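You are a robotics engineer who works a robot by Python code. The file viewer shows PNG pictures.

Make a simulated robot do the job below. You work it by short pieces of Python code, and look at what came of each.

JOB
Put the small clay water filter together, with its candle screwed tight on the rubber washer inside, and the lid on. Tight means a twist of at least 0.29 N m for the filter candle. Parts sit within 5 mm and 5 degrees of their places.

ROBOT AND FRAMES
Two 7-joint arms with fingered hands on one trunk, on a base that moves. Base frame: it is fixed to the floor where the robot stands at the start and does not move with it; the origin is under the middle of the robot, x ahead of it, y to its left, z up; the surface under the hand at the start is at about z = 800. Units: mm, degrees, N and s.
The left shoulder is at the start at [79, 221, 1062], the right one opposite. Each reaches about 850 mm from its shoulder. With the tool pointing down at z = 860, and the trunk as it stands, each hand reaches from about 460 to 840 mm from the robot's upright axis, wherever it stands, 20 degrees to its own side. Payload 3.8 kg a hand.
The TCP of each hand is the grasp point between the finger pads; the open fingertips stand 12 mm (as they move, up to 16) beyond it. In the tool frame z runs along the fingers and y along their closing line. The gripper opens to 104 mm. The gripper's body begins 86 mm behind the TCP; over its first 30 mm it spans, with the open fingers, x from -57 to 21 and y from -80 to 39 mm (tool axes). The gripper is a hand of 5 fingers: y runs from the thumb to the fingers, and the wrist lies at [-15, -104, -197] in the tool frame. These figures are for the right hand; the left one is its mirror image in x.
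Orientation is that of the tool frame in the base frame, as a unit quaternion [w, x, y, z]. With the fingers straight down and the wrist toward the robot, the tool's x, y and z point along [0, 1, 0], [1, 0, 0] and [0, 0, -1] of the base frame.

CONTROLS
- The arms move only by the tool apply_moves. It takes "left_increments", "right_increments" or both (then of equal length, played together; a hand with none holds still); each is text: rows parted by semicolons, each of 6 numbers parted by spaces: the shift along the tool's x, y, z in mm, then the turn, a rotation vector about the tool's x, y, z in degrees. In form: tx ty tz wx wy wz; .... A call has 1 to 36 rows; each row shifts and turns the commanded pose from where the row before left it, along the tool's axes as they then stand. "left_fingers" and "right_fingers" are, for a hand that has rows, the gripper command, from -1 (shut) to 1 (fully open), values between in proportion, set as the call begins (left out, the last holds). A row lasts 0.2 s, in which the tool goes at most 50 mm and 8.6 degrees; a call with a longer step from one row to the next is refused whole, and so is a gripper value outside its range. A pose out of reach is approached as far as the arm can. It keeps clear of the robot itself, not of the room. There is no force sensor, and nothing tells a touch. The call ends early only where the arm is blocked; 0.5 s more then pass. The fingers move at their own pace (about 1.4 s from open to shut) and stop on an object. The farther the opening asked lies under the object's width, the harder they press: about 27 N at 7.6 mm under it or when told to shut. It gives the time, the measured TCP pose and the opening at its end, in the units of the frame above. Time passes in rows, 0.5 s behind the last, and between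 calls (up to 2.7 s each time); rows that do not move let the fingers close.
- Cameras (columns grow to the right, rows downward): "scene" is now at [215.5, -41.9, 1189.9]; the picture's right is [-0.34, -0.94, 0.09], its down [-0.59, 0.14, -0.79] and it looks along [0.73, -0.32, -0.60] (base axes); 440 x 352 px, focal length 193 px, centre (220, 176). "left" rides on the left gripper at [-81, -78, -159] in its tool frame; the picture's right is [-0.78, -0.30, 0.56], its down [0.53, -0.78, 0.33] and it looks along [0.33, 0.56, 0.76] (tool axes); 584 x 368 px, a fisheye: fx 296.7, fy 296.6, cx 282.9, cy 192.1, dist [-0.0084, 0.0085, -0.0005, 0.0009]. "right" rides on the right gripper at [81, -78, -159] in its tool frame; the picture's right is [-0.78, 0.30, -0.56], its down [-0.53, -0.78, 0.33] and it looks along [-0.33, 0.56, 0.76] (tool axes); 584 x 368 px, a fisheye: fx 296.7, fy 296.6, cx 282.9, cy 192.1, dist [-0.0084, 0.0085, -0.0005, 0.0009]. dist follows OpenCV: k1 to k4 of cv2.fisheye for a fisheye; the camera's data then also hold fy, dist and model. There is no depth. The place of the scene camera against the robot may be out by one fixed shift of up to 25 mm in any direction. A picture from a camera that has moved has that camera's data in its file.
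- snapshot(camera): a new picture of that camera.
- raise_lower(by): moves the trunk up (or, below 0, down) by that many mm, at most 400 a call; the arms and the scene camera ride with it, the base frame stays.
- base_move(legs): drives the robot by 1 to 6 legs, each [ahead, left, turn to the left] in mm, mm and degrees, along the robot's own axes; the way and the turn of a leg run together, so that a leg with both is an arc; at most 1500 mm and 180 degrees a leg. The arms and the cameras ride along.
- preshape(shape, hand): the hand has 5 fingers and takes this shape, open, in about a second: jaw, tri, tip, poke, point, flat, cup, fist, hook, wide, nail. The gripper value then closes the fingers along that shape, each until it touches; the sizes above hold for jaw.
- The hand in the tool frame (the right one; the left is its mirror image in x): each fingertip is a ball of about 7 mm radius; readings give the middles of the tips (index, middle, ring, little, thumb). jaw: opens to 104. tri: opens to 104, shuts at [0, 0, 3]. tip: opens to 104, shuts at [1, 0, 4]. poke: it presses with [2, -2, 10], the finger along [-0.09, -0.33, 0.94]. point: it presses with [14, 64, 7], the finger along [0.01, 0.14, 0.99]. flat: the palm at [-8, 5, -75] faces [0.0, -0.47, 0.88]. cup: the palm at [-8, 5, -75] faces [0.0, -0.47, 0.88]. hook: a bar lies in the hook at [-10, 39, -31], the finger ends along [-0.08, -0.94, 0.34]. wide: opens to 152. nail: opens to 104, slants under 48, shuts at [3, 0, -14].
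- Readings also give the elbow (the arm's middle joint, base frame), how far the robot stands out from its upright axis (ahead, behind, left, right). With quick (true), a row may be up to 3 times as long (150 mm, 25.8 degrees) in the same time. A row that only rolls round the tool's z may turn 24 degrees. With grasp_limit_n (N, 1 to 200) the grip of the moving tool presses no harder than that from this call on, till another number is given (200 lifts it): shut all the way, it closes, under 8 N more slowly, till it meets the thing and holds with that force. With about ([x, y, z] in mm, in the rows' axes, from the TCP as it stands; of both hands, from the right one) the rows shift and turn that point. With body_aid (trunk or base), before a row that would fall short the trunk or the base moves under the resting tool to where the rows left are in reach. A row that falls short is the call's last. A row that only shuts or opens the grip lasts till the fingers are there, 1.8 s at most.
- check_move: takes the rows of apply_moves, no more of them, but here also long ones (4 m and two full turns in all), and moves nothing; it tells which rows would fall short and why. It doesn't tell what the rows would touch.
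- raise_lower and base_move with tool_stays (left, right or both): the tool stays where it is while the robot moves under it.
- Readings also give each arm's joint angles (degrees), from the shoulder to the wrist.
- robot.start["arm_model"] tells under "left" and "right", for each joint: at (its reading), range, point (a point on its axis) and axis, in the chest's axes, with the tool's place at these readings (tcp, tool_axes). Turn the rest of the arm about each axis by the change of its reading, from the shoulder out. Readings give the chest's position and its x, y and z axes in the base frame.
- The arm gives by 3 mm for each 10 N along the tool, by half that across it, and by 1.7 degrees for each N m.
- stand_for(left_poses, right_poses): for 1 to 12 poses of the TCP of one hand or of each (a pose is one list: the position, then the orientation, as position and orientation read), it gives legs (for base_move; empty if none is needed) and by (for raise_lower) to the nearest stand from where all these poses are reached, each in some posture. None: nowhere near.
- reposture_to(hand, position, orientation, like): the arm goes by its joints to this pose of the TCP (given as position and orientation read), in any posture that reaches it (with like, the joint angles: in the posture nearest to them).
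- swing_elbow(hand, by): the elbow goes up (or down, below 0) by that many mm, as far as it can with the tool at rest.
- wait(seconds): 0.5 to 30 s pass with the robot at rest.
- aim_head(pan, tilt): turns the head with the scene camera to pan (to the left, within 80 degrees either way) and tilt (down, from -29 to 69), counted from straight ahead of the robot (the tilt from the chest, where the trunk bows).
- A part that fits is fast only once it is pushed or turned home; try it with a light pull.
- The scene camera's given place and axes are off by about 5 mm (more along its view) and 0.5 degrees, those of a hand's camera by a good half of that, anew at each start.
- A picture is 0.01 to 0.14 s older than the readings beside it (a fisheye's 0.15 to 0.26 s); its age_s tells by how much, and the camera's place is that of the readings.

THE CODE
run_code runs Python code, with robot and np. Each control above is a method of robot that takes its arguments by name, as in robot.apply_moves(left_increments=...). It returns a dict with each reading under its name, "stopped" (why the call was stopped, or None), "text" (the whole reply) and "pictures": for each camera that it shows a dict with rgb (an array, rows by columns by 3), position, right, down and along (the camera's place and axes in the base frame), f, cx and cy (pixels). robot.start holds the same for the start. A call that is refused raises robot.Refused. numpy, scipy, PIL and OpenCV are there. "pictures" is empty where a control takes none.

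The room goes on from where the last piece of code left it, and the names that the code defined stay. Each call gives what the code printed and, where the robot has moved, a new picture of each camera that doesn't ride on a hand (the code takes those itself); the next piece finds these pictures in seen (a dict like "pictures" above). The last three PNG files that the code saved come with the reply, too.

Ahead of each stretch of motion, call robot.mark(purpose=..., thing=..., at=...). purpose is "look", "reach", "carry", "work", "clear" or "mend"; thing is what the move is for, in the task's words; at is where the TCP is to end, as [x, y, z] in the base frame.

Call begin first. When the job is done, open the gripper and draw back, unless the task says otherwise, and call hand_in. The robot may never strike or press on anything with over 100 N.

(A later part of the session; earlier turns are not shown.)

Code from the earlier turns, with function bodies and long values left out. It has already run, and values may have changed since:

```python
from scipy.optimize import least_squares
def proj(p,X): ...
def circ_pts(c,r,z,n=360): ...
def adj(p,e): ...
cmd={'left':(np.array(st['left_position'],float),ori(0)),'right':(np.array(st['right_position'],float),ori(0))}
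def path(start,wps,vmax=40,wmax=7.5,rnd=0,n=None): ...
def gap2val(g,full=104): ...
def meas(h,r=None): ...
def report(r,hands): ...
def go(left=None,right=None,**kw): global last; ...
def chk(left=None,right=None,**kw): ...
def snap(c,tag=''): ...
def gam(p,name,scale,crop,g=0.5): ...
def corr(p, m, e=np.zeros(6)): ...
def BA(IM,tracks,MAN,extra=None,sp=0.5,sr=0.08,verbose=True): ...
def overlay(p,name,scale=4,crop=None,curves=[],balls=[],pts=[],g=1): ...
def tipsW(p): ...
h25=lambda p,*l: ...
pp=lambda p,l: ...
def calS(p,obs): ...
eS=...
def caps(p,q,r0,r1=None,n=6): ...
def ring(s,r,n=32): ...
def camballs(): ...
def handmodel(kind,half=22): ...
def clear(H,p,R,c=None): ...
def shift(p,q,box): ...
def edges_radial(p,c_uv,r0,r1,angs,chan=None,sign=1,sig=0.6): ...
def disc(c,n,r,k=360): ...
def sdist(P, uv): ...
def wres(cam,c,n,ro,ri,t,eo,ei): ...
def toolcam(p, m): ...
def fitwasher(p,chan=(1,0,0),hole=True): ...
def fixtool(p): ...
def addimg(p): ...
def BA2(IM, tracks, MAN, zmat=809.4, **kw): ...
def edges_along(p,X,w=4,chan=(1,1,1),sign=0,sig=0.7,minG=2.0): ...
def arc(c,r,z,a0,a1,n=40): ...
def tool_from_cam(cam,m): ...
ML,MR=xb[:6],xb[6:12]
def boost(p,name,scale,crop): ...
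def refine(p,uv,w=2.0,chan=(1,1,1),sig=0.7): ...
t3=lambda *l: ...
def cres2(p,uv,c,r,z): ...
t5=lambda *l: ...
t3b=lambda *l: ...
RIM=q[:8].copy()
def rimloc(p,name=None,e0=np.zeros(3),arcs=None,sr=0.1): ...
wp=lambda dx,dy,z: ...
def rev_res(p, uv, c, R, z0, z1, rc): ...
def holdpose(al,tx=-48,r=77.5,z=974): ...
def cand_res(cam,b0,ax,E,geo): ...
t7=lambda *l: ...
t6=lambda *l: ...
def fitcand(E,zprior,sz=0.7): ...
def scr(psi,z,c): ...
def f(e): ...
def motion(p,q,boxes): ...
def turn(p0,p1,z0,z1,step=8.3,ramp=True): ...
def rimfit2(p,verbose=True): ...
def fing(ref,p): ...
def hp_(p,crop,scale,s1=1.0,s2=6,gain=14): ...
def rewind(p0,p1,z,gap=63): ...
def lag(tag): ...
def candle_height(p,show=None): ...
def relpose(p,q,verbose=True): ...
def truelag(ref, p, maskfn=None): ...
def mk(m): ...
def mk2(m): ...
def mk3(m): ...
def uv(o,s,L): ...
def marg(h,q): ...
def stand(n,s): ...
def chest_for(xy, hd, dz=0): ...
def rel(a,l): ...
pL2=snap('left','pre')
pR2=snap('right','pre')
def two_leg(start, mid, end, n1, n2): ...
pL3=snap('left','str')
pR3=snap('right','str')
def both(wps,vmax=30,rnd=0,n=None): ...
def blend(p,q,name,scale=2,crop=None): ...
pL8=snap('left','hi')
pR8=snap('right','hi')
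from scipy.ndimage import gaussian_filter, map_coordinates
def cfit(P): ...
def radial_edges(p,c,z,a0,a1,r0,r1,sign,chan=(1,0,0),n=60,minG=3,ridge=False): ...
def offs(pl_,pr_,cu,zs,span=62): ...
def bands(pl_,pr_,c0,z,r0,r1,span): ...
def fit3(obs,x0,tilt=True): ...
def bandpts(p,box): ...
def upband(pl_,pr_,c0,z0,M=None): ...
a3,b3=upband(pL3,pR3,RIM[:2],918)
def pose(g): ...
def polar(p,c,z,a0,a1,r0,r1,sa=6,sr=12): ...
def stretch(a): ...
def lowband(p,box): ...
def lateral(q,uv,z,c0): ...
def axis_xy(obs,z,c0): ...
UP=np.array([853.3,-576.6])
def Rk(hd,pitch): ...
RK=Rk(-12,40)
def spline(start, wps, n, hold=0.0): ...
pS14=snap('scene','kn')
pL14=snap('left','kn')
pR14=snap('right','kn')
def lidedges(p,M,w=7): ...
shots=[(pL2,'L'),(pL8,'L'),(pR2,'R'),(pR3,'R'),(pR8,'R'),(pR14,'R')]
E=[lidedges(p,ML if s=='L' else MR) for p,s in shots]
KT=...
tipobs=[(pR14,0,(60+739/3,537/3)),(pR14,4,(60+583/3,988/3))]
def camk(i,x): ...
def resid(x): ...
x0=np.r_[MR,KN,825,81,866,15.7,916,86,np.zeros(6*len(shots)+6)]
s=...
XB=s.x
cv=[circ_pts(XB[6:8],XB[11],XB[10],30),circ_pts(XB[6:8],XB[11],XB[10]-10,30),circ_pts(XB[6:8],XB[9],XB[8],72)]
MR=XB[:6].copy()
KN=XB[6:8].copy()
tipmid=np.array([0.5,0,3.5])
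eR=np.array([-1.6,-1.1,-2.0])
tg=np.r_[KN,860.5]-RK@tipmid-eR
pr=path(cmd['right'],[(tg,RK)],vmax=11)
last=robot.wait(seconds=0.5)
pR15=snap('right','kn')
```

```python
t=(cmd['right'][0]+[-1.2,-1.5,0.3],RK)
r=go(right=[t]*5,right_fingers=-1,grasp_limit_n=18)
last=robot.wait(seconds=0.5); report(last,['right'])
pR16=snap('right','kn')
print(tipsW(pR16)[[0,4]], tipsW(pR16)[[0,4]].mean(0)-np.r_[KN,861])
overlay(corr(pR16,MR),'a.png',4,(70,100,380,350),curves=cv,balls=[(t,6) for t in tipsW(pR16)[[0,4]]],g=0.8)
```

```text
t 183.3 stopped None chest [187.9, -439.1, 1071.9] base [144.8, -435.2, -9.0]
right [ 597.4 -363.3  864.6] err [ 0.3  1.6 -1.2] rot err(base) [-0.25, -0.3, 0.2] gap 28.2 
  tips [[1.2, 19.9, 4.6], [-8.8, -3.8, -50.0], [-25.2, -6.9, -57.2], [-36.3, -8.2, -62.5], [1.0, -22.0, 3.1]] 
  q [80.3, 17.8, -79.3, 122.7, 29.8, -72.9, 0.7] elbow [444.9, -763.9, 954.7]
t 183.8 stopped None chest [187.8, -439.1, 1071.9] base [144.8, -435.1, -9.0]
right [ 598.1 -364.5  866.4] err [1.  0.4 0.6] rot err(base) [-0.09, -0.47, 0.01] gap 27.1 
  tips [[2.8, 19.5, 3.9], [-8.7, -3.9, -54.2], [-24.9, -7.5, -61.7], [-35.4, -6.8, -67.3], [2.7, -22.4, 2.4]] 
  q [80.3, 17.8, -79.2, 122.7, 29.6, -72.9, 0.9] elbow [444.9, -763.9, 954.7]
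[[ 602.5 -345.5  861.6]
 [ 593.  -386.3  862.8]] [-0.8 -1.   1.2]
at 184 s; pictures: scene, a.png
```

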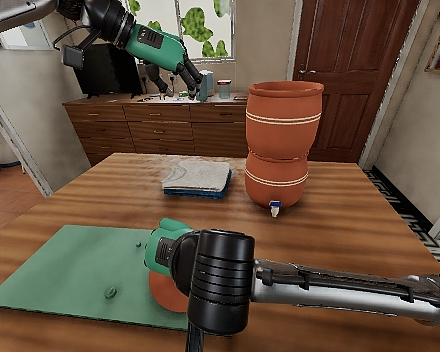

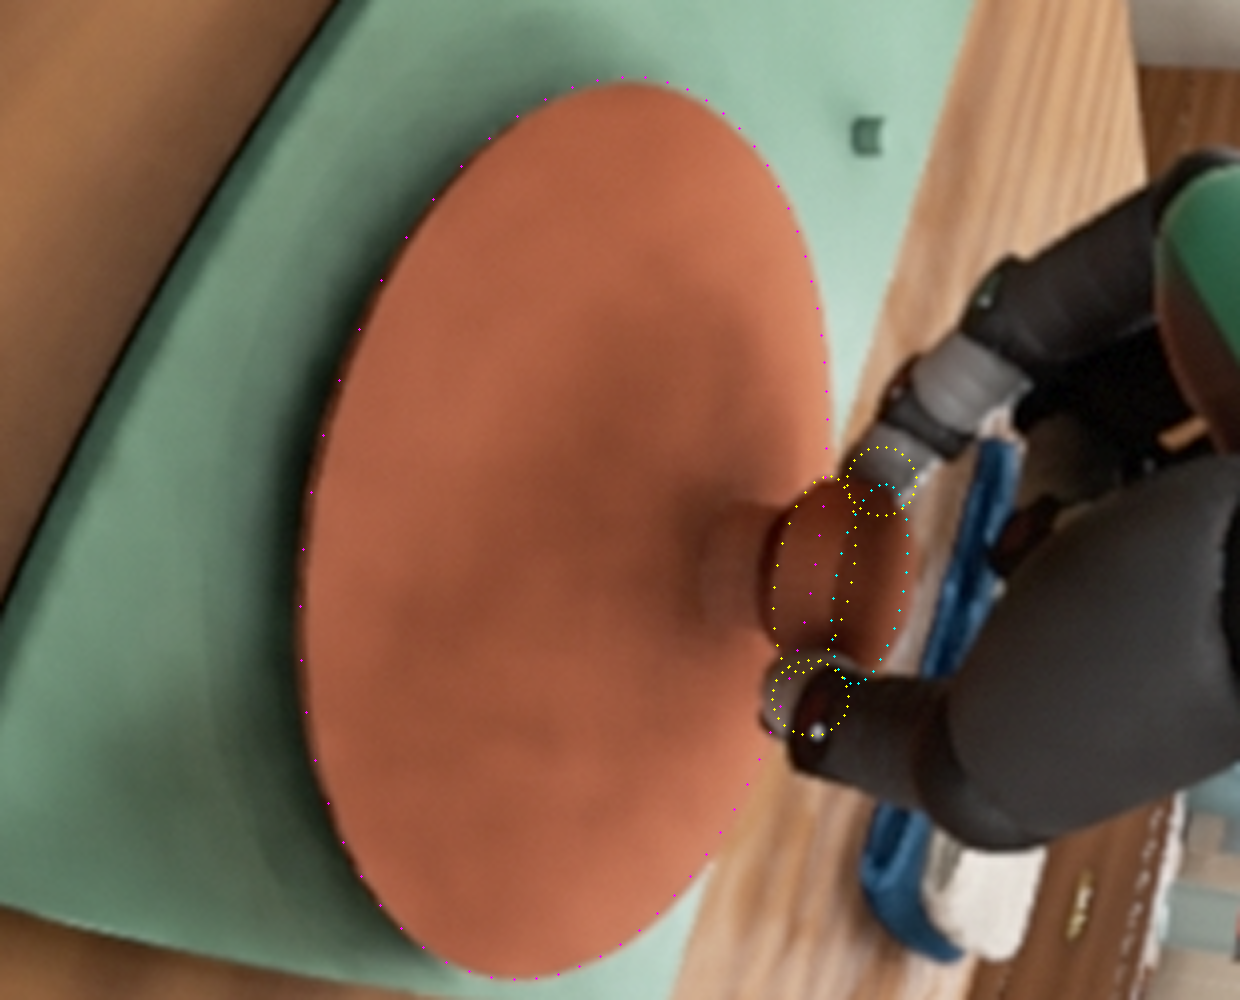

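```python
robot.mark(purpose="carry",thing="lid",at=[852,-576,1165])
GK=cmd['right']
r=go(right=path(cmd['right'],[(cmd['right'][0]+[0,0,20],RK)],vmax=7))
last=robot.wait(seconds=0.5); report(last,['right'])
pR17=snap('right','kn')
blend(pR16,pR17,'a.png',4,(70,100,380,350))
```

```text
t 185.1 stopped None chest [188.1, -439.0, 1071.6] base [144.8, -435.1, -9.0]
right [ 596.5 -362.9  885.1] err [-0.6  2.  -0.7] rot err(base) [0.03, -0.37, 0.05] gap 26.5 
  tips [[4.2, 19.8, 4.4], [-8.7, -2.2, -58.9], [-25.3, -4.5, -65.0], [-37.0, -6.8, -70.3], [1.5, -22.2, 3.3]] 
  q [82.8, 17.2, -77.7, 123.2, 32.8, -74.6, 1.1] elbow [450.3, -759.8, 964.1]
t 185.6 stopped None chest [188.1, -439.0, 1071.6] base [144.8, -435.2, -9.0]
right [ 596.7 -363.   884.8] err [-0.4  1.9 -1. ] rot err(base) [0.03, -0.37, 0.05] gap 26.4 
  tips [[4.2, 19.8, 4.4], [-8.7, -2.2, -58.9], [-25.3, -4.5, -65.0], [-37.0, -6.8, -70.3], [2.2, -22.8, 2.2]] 
  q [82.8, 17.2, -77.7, 123.2, 32.7, -74.6, 1.1] elbow [450.3, -759.8, 964.1]
at 186 s; pictures: scene, a.png
```

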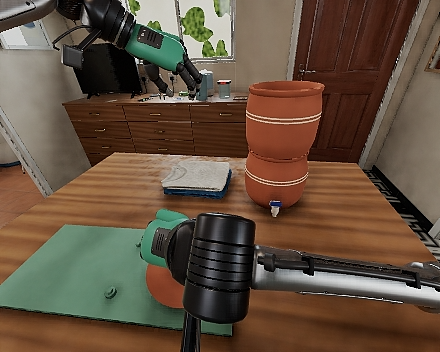

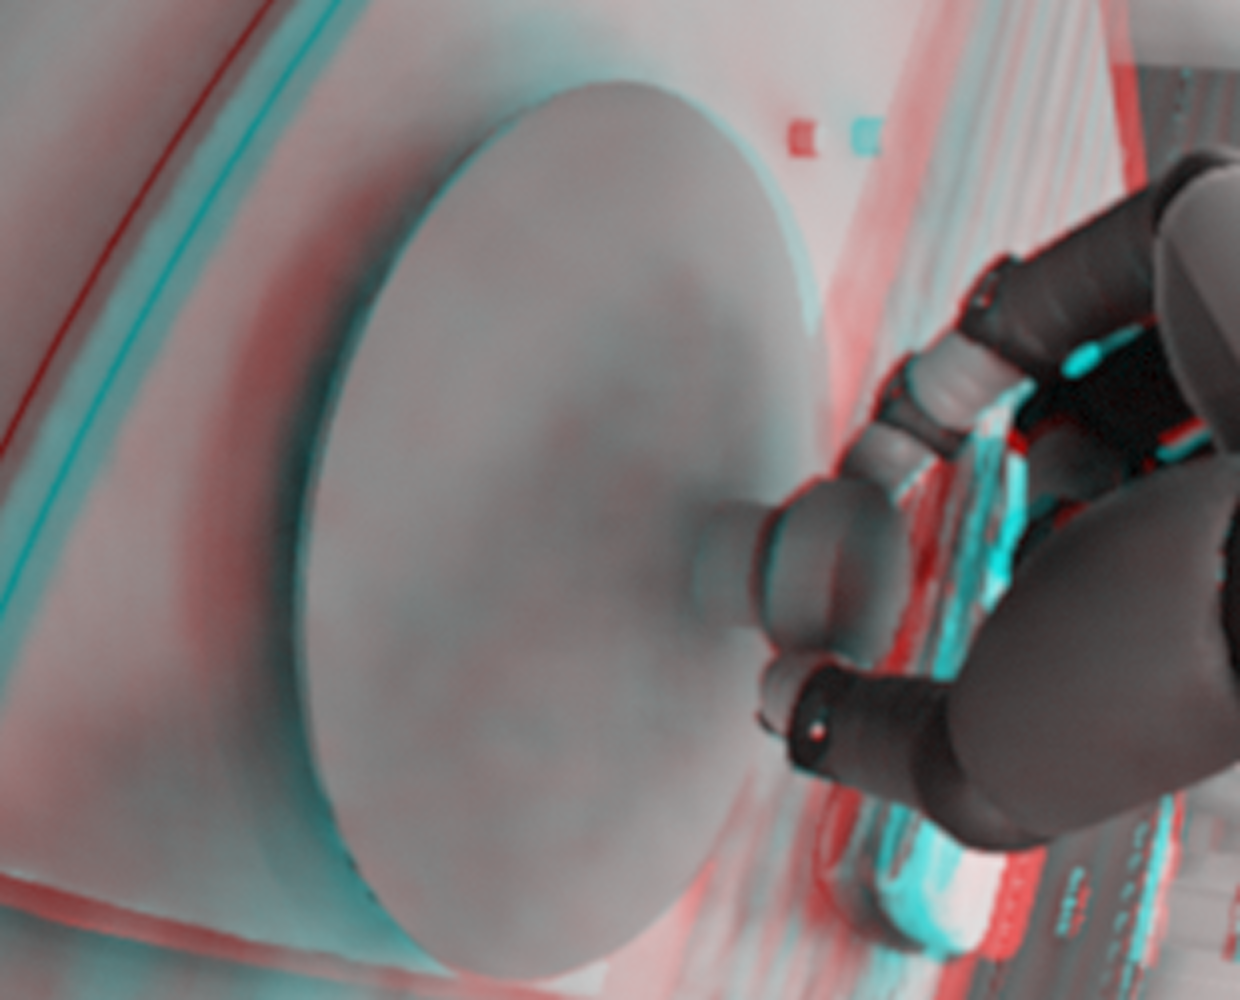

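```python
RK2=Rk(-27,40)
inh=meas('right')[1].T@(np.array([598.2,-365.0,884.8-1])-meas('right')[0])   # lid axis in the tool frame
print(inh)
eR=np.array([0.3,0.5,-0.5]); hov=np.r_[UP,1193]-RK2@inh-eR; print(hov)
pr=spline(cmd['right'],[(np.array([608,-378,960.]),RK),(np.array([672,-490,1197.]),RK2),(hov,RK2)],24)
print(np.round([np.r_[p,np.hypot(*(p[:2]-UP))] for p,_ in pr])); print(max(np.linalg.norm(a[0]-b[0]) for a,b in zip(pr[:-1],pr[1:])))
r=chk(right=pr)
if 'every row is in reach' in r['text']:
    r=go(right=pr)
    last=robot.wait(seconds=0.5); report(last,['right'])
    pS18=snap('scene','lid'); pL18=snap('left','lid'); pR18=snap('right','lid')
    T,Rr=meas('right'); lc=T+Rr@inh; print(lc); ze=lc[2]-43.5
    cv2_=[circ_pts(lc,82.2,ze,72),circ_pts(UP,81.5,1118,72),circ_pts(UP,72.3,1119,72)]
    overlay(adj(pS18,eS),'a.png',9,(230,30,345,130),curves=cv2_,g=0.7)
    overlay(corr(pL18,ML),'b.png',6,(150,15,310,185),curves=cv2_,g=0.7)
    overlay(corr(pR18,MR),'c.png',4,(70,90,380,360),curves=cv2_,g=0.7)
```

```text
[-0.8 -1.6  2. ]
[ 852.1 -574.8 1194.5]
[[ 598. -365.  888.  332.]
 [ 599. -367.  896.  330.]
 [ 600. -369.  909.  327.]
 [ 603. -372.  925.  323.]
 [ 606. -376.  945.  319.]
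 [ 610. -382.  968.  311.]
 [ 617. -393.  992.  300.]
 [ 623. -405. 1017.  287.]
 [ 631. -418. 1045.  273.]
 [ 639. -431. 1073.  259.]
 [ 647. -445. 1103.  245.]
 [ 655. -460. 1132.  231.]
 [ 663. -474. 1162.  217.]
 [ 673. -488. 1189.  201.]
 [ 696. -501. 1197.  174.]
 [ 724. -515. 1196.  143.]
 [ 751. -527. 1196.  114.]
 [ 775. -539. 1196.   87.]
 [ 797. -549. 1195.   63.]
 [ 816. -558. 1195.   42.]
 [ 831. -565. 1195.   25.]
 [ 842. -570. 1195.   13.]
 [ 850. -574. 1195.    5.]
 [ 852. -575. 1195.    2.]]
33.984308222313395
every row is in reach
right fingertips at the last pose, as now bent (base frame): [[859.0, -555.0, 1189.0], [822.0, -561.0, 1246.0], [828.0, -566.0, 1261.0], [833.0, -571.0, 1272.0], [841.0, -593.0, 1191.0]]
t 190.6 stopped None chest [186.5, -438.0, 1073.7] base [144.8, -435.1, -9.0]
right [ 851.7 -574.  1195.4] err [-0.4  0.8  0.9] rot err(base) [-0.06, -0.28, -0.07] gap 27.2 
  tips [[4.2, 19.8, 4.4], [-8.7, -2.2, -58.9], [-25.3, -4.5, -65.0], [-37.0, -6.8, -70.3], [4.0, -21.8, 3.1]] 
  q [117.2, 7.6, -49.0, 49.4, 63.3, -78.5, -47.9] elbow [467.7, -720.4, 1152.1]
t 191.1 stopped None chest [186.5, -438.0, 1073.7] base [144.8, -435.1, -9.0]
right [ 851.7 -573.8 1194.9] err [-0.4  1.   0.4] rot err(base) [-0.06, -0.28, -0.07] gap 27.2 
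  tips [[4.2, 19.8, 4.4], [-8.7, -2.2, -58.9], [-25.3, -4.5, -65.0], [-37.0, -6.8, -70.3], [4.0, -21.8, 3.1]] 
  q [117.1, 7.7, -49.0, 49.6, 63.3, -78.5, -47.9] elbow [466.8, -722.6, 1148.9]
[ 852.6 -576.1 1193.9]
at 191 s; pictures: scene, a.png, b.png, c.png
```

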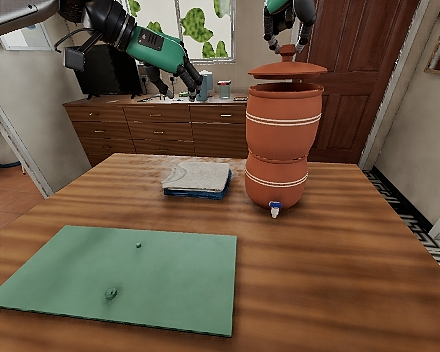

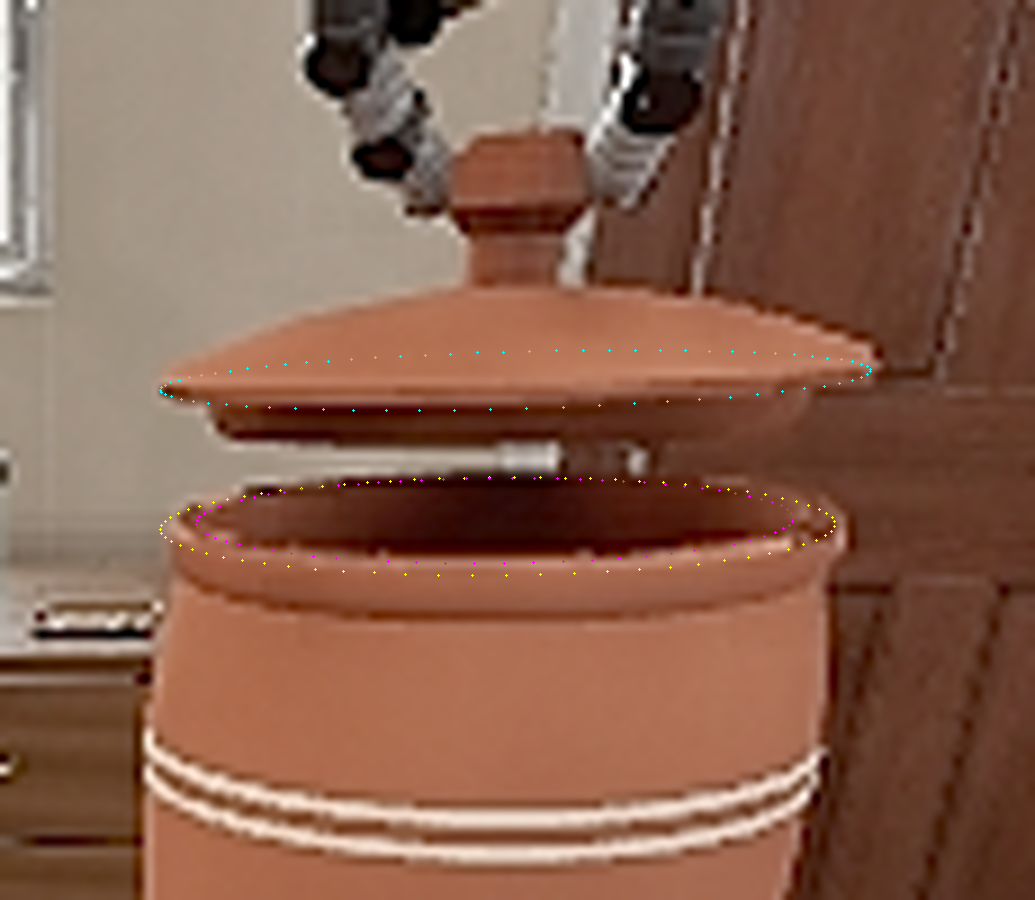

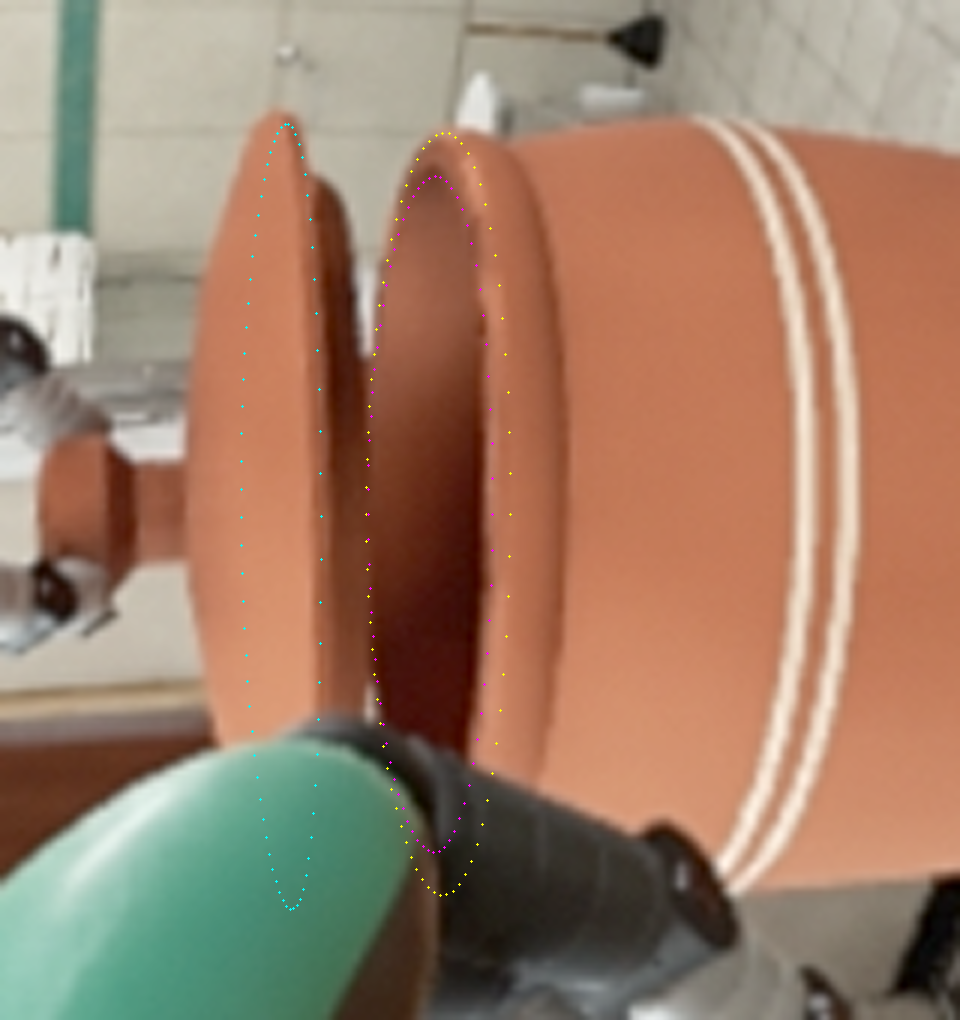

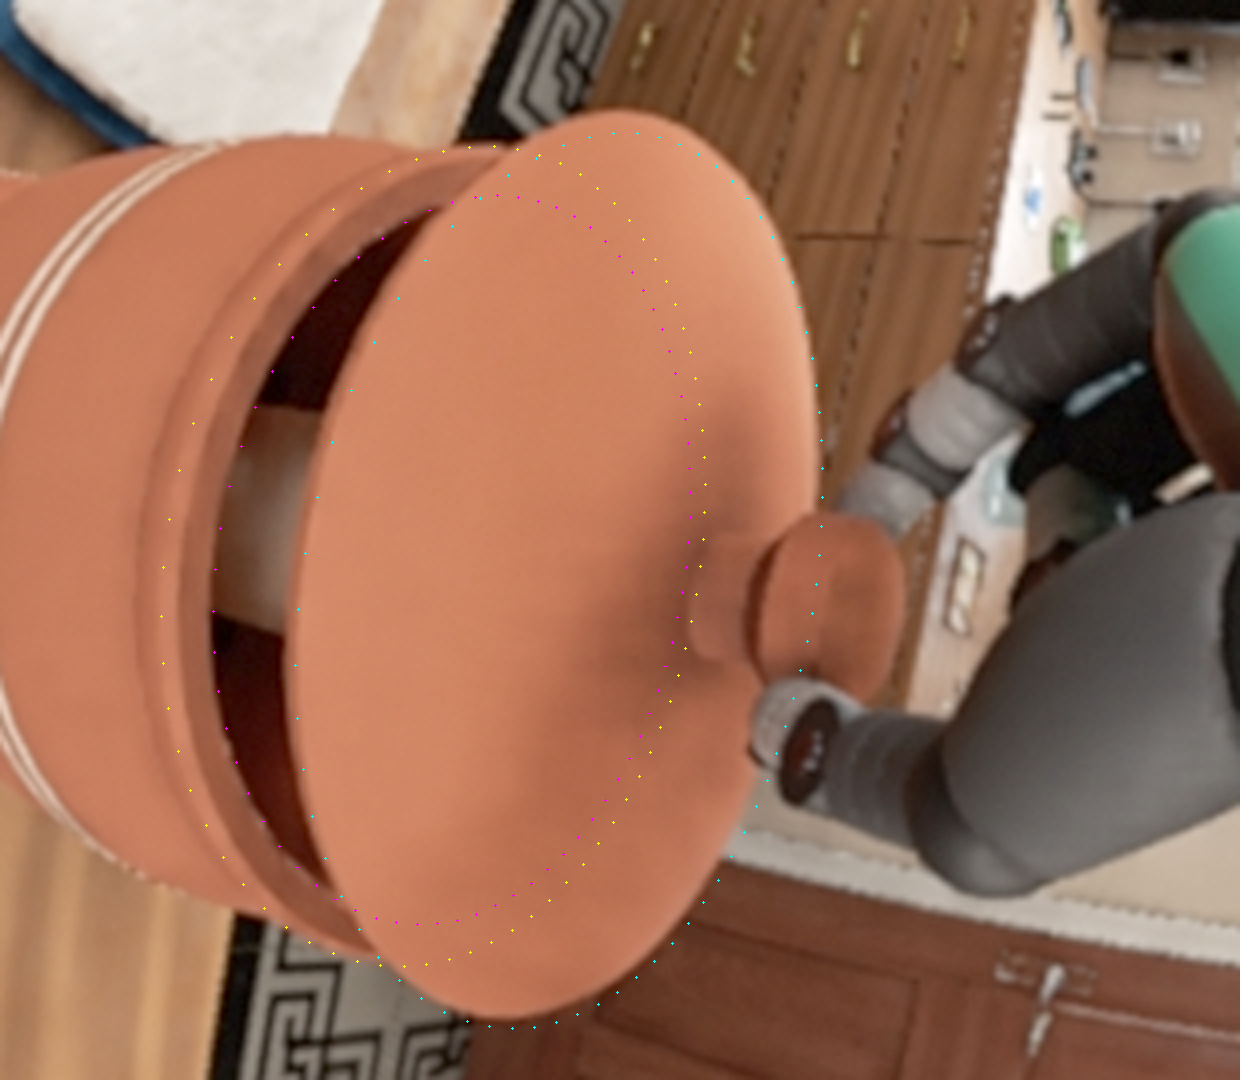

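```python
c0_=cmd['right'][0]
pr=path(cmd['right'],[(c0_+[3.8,-2.5,-11],RK2),(c0_+[3.8,-2.5,-24],RK2)],vmax=5,rnd=0.8)
r=go(right=pr)
last=robot.wait(seconds=0.5); report(last,['right'])
pS19=snap('scene','lid'); pL19=snap('left','lid'); pR19=snap('right','lid')
gam(pS19,'a.png',9,(230,40,345,130),0.7); gam(pL19,'b.png',6,(150,15,310,185),0.7); blend(pR18,pR19,'c.png',4,(70,90,380,360))
```

```text
t 192.8 stopped None chest [186.2, -438.0, 1073.7] base [144.8, -435.1, -9.0]
right [ 854.5 -576.4 1171.6] err [-1.4  0.9  1.1] rot err(base) [-0.16, -0.26, -0.11] gap 24.2 
  tips [[-0.8, 19.9, 4.1], [-8.7, -2.2, -58.9], [-25.3, -4.5, -65.0], [-37.0, -6.8, -70.3], [3.2, -21.9, 3.8]] 
  q [113.3, 9.8, -49.3, 54.4, 62.4, -77.4, -46.5] elbow [468.2, -730.8, 1131.7]
t 193.3 stopped None chest [186.2, -438.0, 1073.7] base [144.8, -435.1, -9.0]
right [ 854.5 -576.5 1171.5] err [-1.4  0.8  1. ] rot err(base) [-0.16, -0.26, -0.11] gap 24.3 
  tips [[-0.8, 19.9, 4.1], [-8.7, -2.2, -58.9], [-25.3, -4.5, -65.0], [-37.0, -6.8, -70.3], [3.2, -21.9, 3.8]] 
  q [113.3, 9.8, -49.3, 54.3, 62.4, -77.5, -46.5] elbow [468.2, -730.8, 1131.7]
at 193 s; pictures: scene, a.png, b.png, c.png
```

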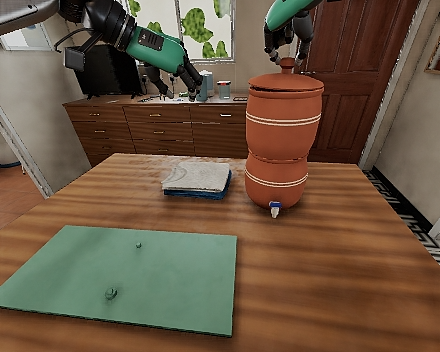

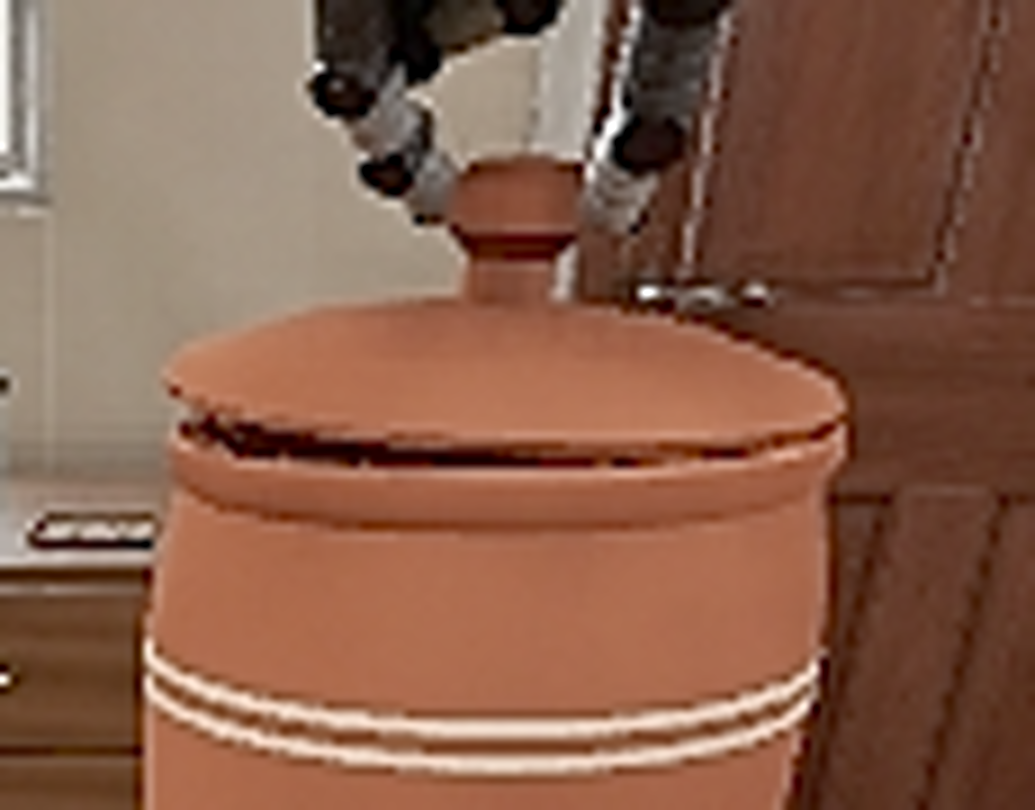

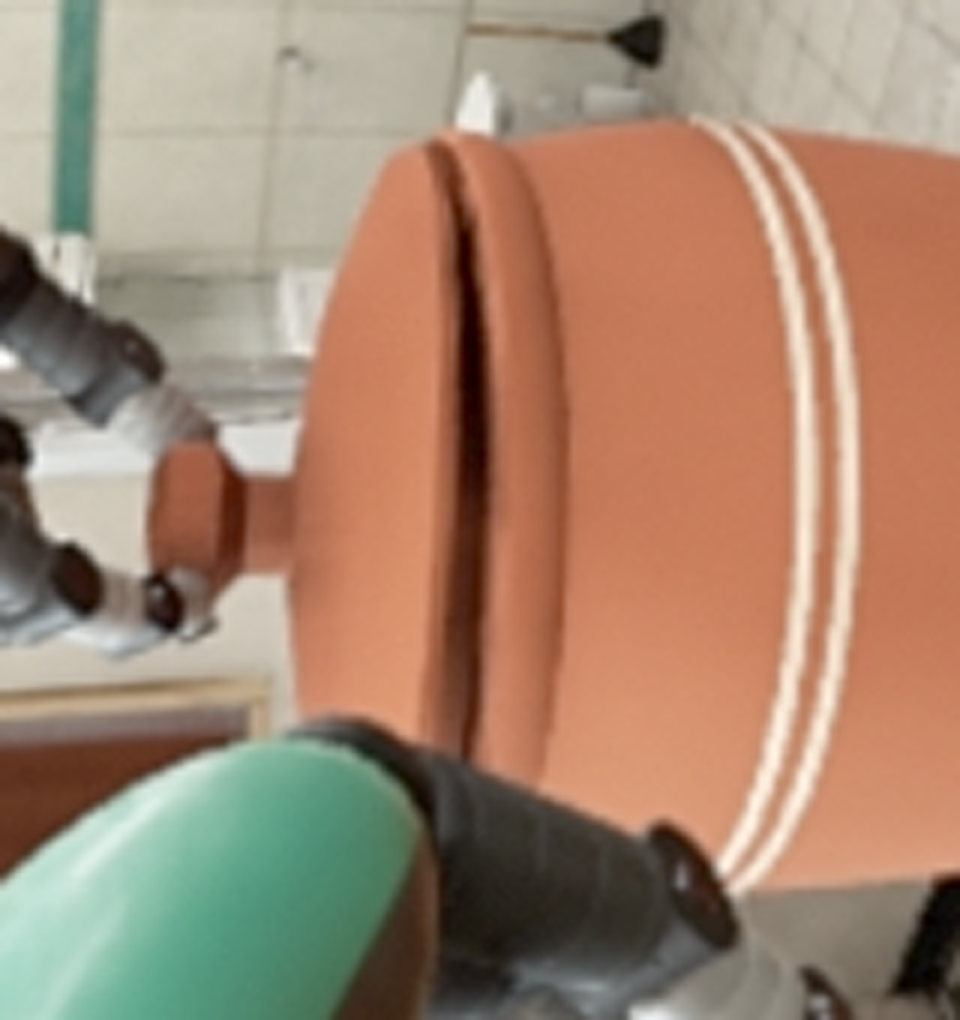

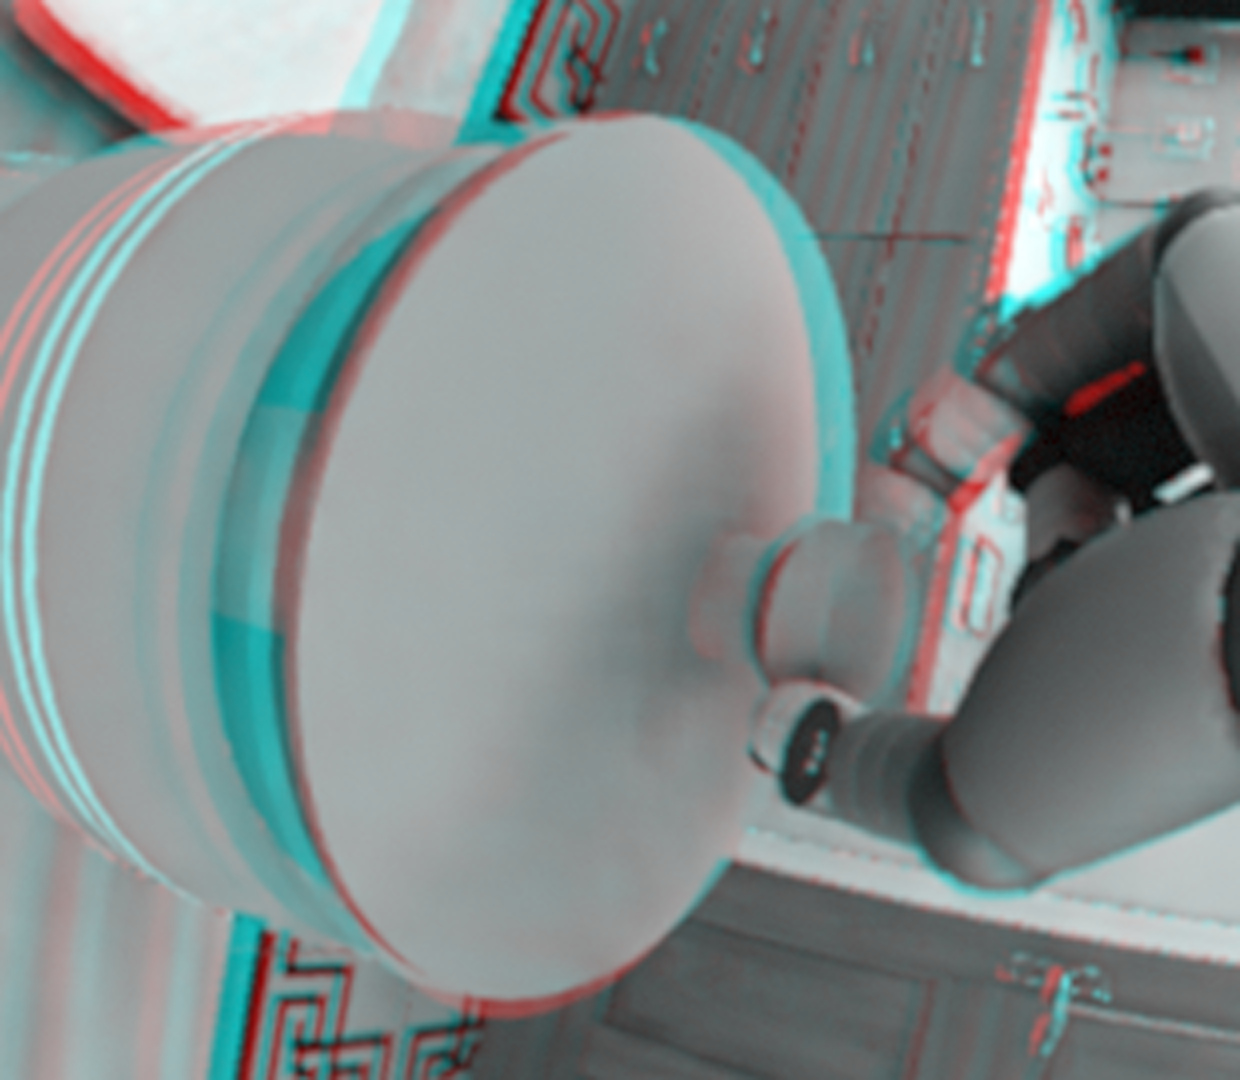

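```python
c0_=cmd['right'][0]
pr=[(c0_+np.array(d),RK2) for d in [(-1.0,-0.6,0.5),(-2.3,-1.3,0.7),(-3.2,-1.8,0),(-3.2,-1.8,-2),(-3.2,-1.8,-4),(-3.2,-1.8,-5)]]
r=go(right=pr)
last=robot.wait(seconds=0.5); report(last,['right'])
pS20=snap('scene','lid'); pL20=snap('left','lid'); pR20=snap('right','lid')
gam(pS20,'a.png',9,(230,40,345,130),0.7); gam(pL20,'b.png',6,(150,15,310,185),0.7); gam(pR20,'c.png',4,(70,90,380,360),0.7)
```

```text
t 194.7 stopped None chest [185.4, -436.6, 1073.0] base [144.8, -435.1, -9.0]
right [ 850.7 -576.  1168.5] err [-2.   3.1  3. ] rot err(base) [0.01, -0.45, -0.05] gap 25.1 
  tips [[1.8, 20.1, 4.0], [-8.7, -2.2, -58.9], [-25.3, -4.5, -65.0], [-37.0, -6.8, -70.3], [-1.2, -22.6, 3.1]] 
  q [112.3, 10.8, -49.2, 56.8, 62.2, -77.6, -45.6] elbow [467.7, -736.0, 1127.4]
t 195.2 stopped None chest [185.3, -436.6, 1072.9] base [144.8, -435.1, -9.0]
right [ 849.6 -575.9 1167.9] err [-3.1  3.2  2.4] rot err(base) [0.01, -0.3, 0.07] gap 24.7 
  tips [[1.2, 19.3, 3.7], [-8.7, -2.2, -58.9], [-25.3, -4.5, -65.0], [-37.0, -6.8, -70.3], [-1.2, -22.6, 3.1]] 
  q [112.3, 10.8, -49.2, 56.8, 62.2, -77.7, -45.5] elbow [466.9, -738.5, 1123.3]
at 195 s; pictures: scene, a.png, b.png, c.png
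```

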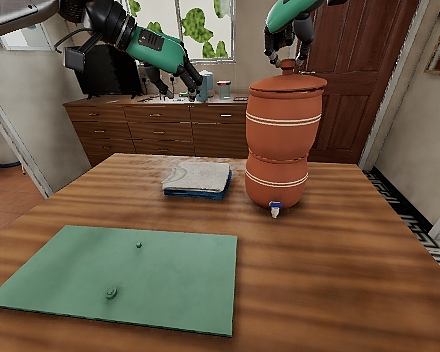

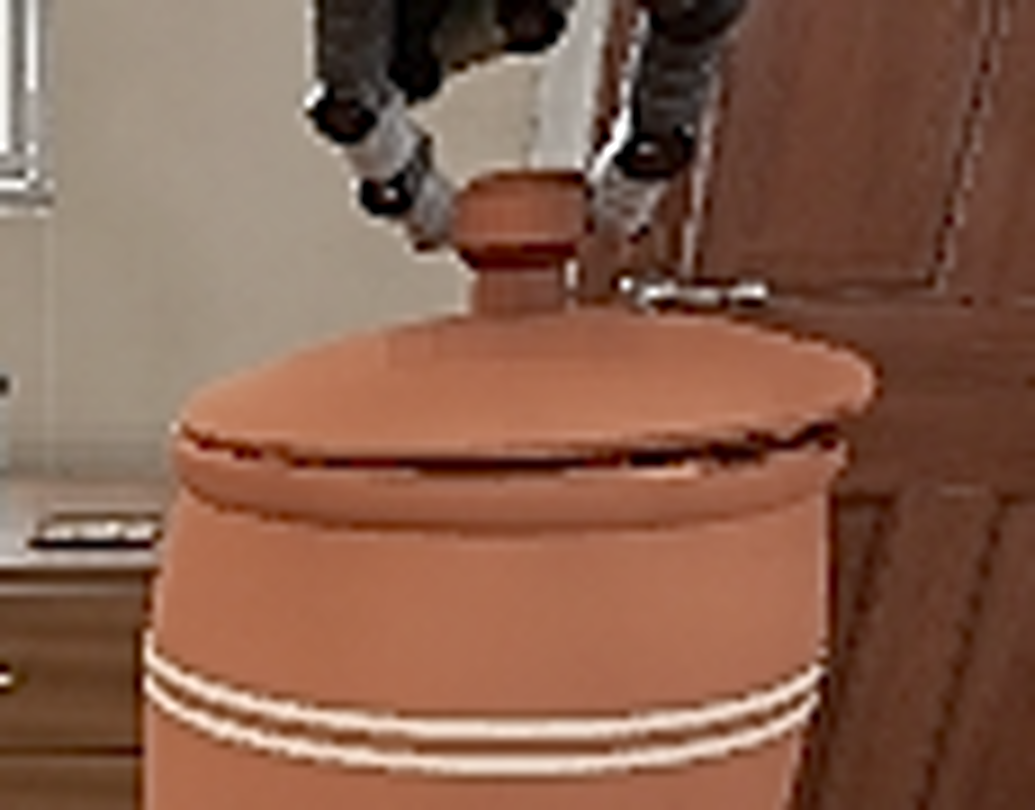

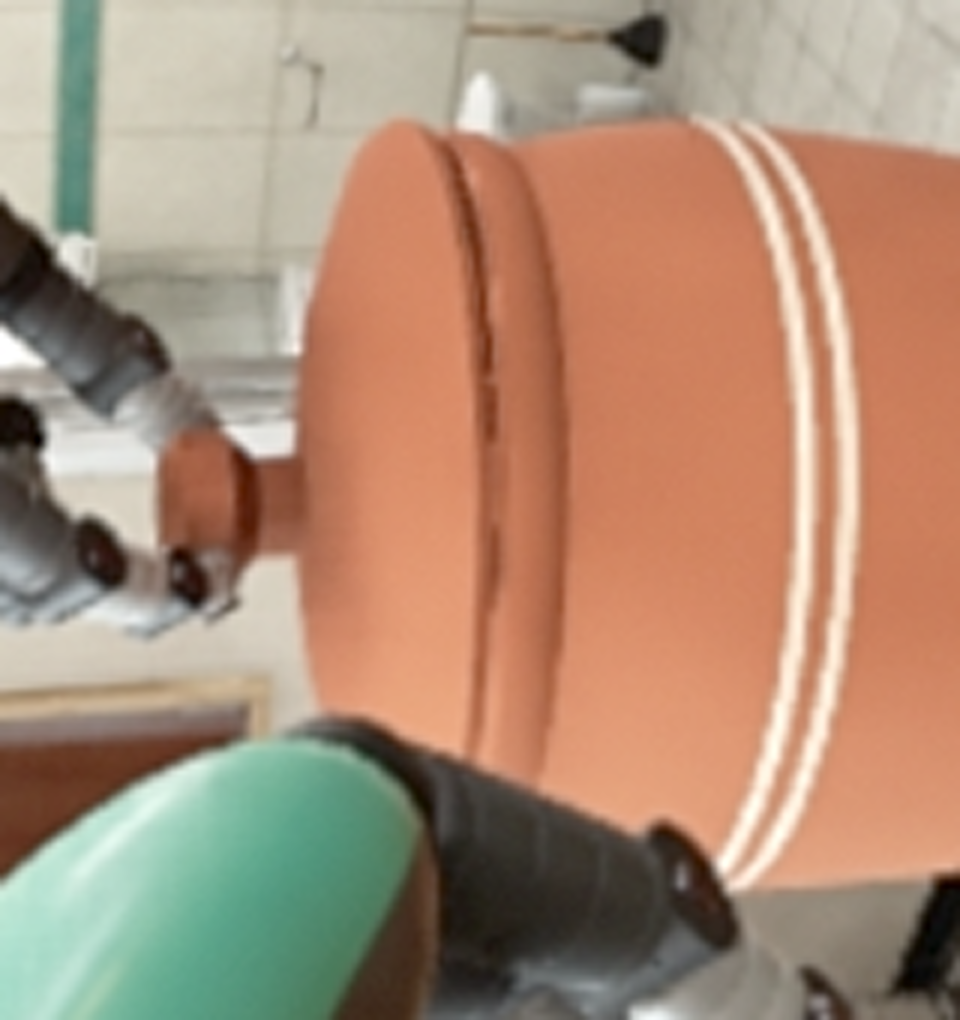

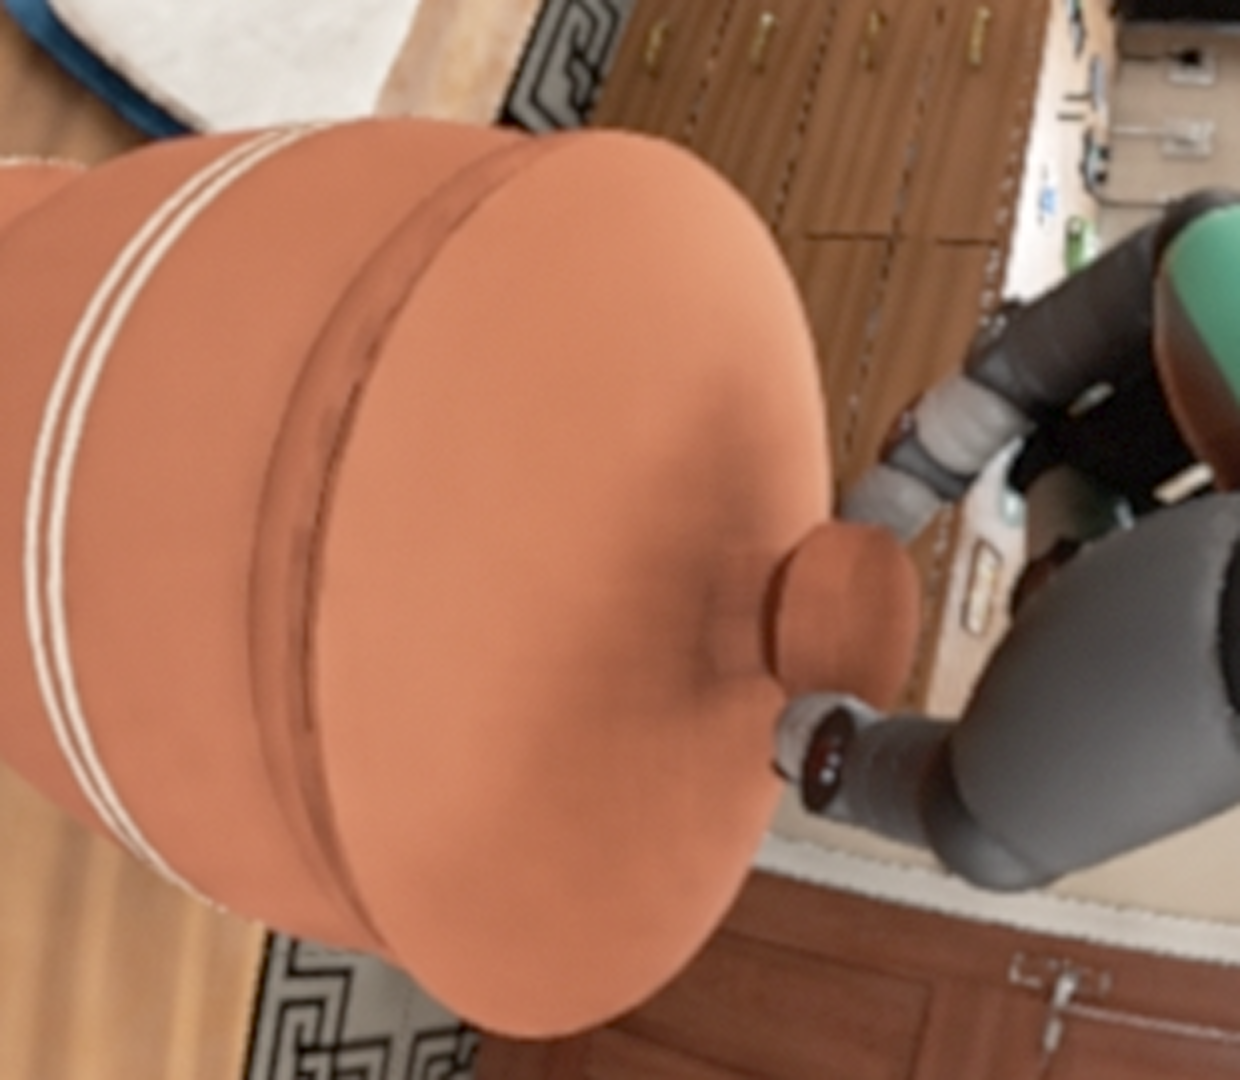

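```python
c0_=cmd['right'][0]
pr=[(c0_+np.array(d),RK2) for d in [(0.2,0.4,1.2),(0.5,1.3,2.0),(0.8,2.4,2.0),(1.0,3.4,1.8),(1.0,4.0,1.4),(1.0,4.0,1.0)]]
r=go(right=pr)
last=robot.wait(seconds=0.5); report(last,['right'])
pS21=snap('scene','lid'); pL21=snap('left','lid'); pR21=snap('right','lid')
gam(pS21,'a.png',9,(230,40,345,130),0.7); gam(pL21,'b.png',6,(150,15,310,185),0.7); gam(pR21,'c.png',4,(70,90,380,360),0.7)
```

```text
t 196.9 stopped None chest [186.5, -436.9, 1073.8] base [144.8, -435.2, -9.0]
right [ 851.7 -572.5 1166.1] err [-2.   2.6 -0.4] rot err(base) [-0.24, -0.13, -0.15] gap 24.0 
  tips [[0.1, 20.0, 4.3], [-8.7, -2.2, -58.9], [-25.3, -4.5, -65.0], [-37.0, -6.8, -70.3], [0.7, -21.9, 3.9]] 
  q [112.4, 10.3, -49.4, 56.3, 62.0, -77.6, -45.5] elbow [468.5, -734.1, 1125.2]
t 197.4 stopped None chest [186.5, -436.9, 1073.8] base [144.8, -435.1, -9.0]
right [ 851.7 -572.7 1166.5] err [-2.   2.4 -0. ] rot err(base) [-0.24, -0.13, -0.15] gap 24.0 
  tips [[0.1, 20.0, 4.3], [-8.7, -2.2, -58.9], [-25.3, -4.5, -65.0], [-37.0, -6.8, -70.3], [0.7, -21.9, 3.9]] 
  q [112.4, 10.3, -49.3, 56.2, 62.0, -77.6, -45.6] elbow [469.5, -732.9, 1125.3]
at 197 s; pictures: scene, a.png, b.png, c.png
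```

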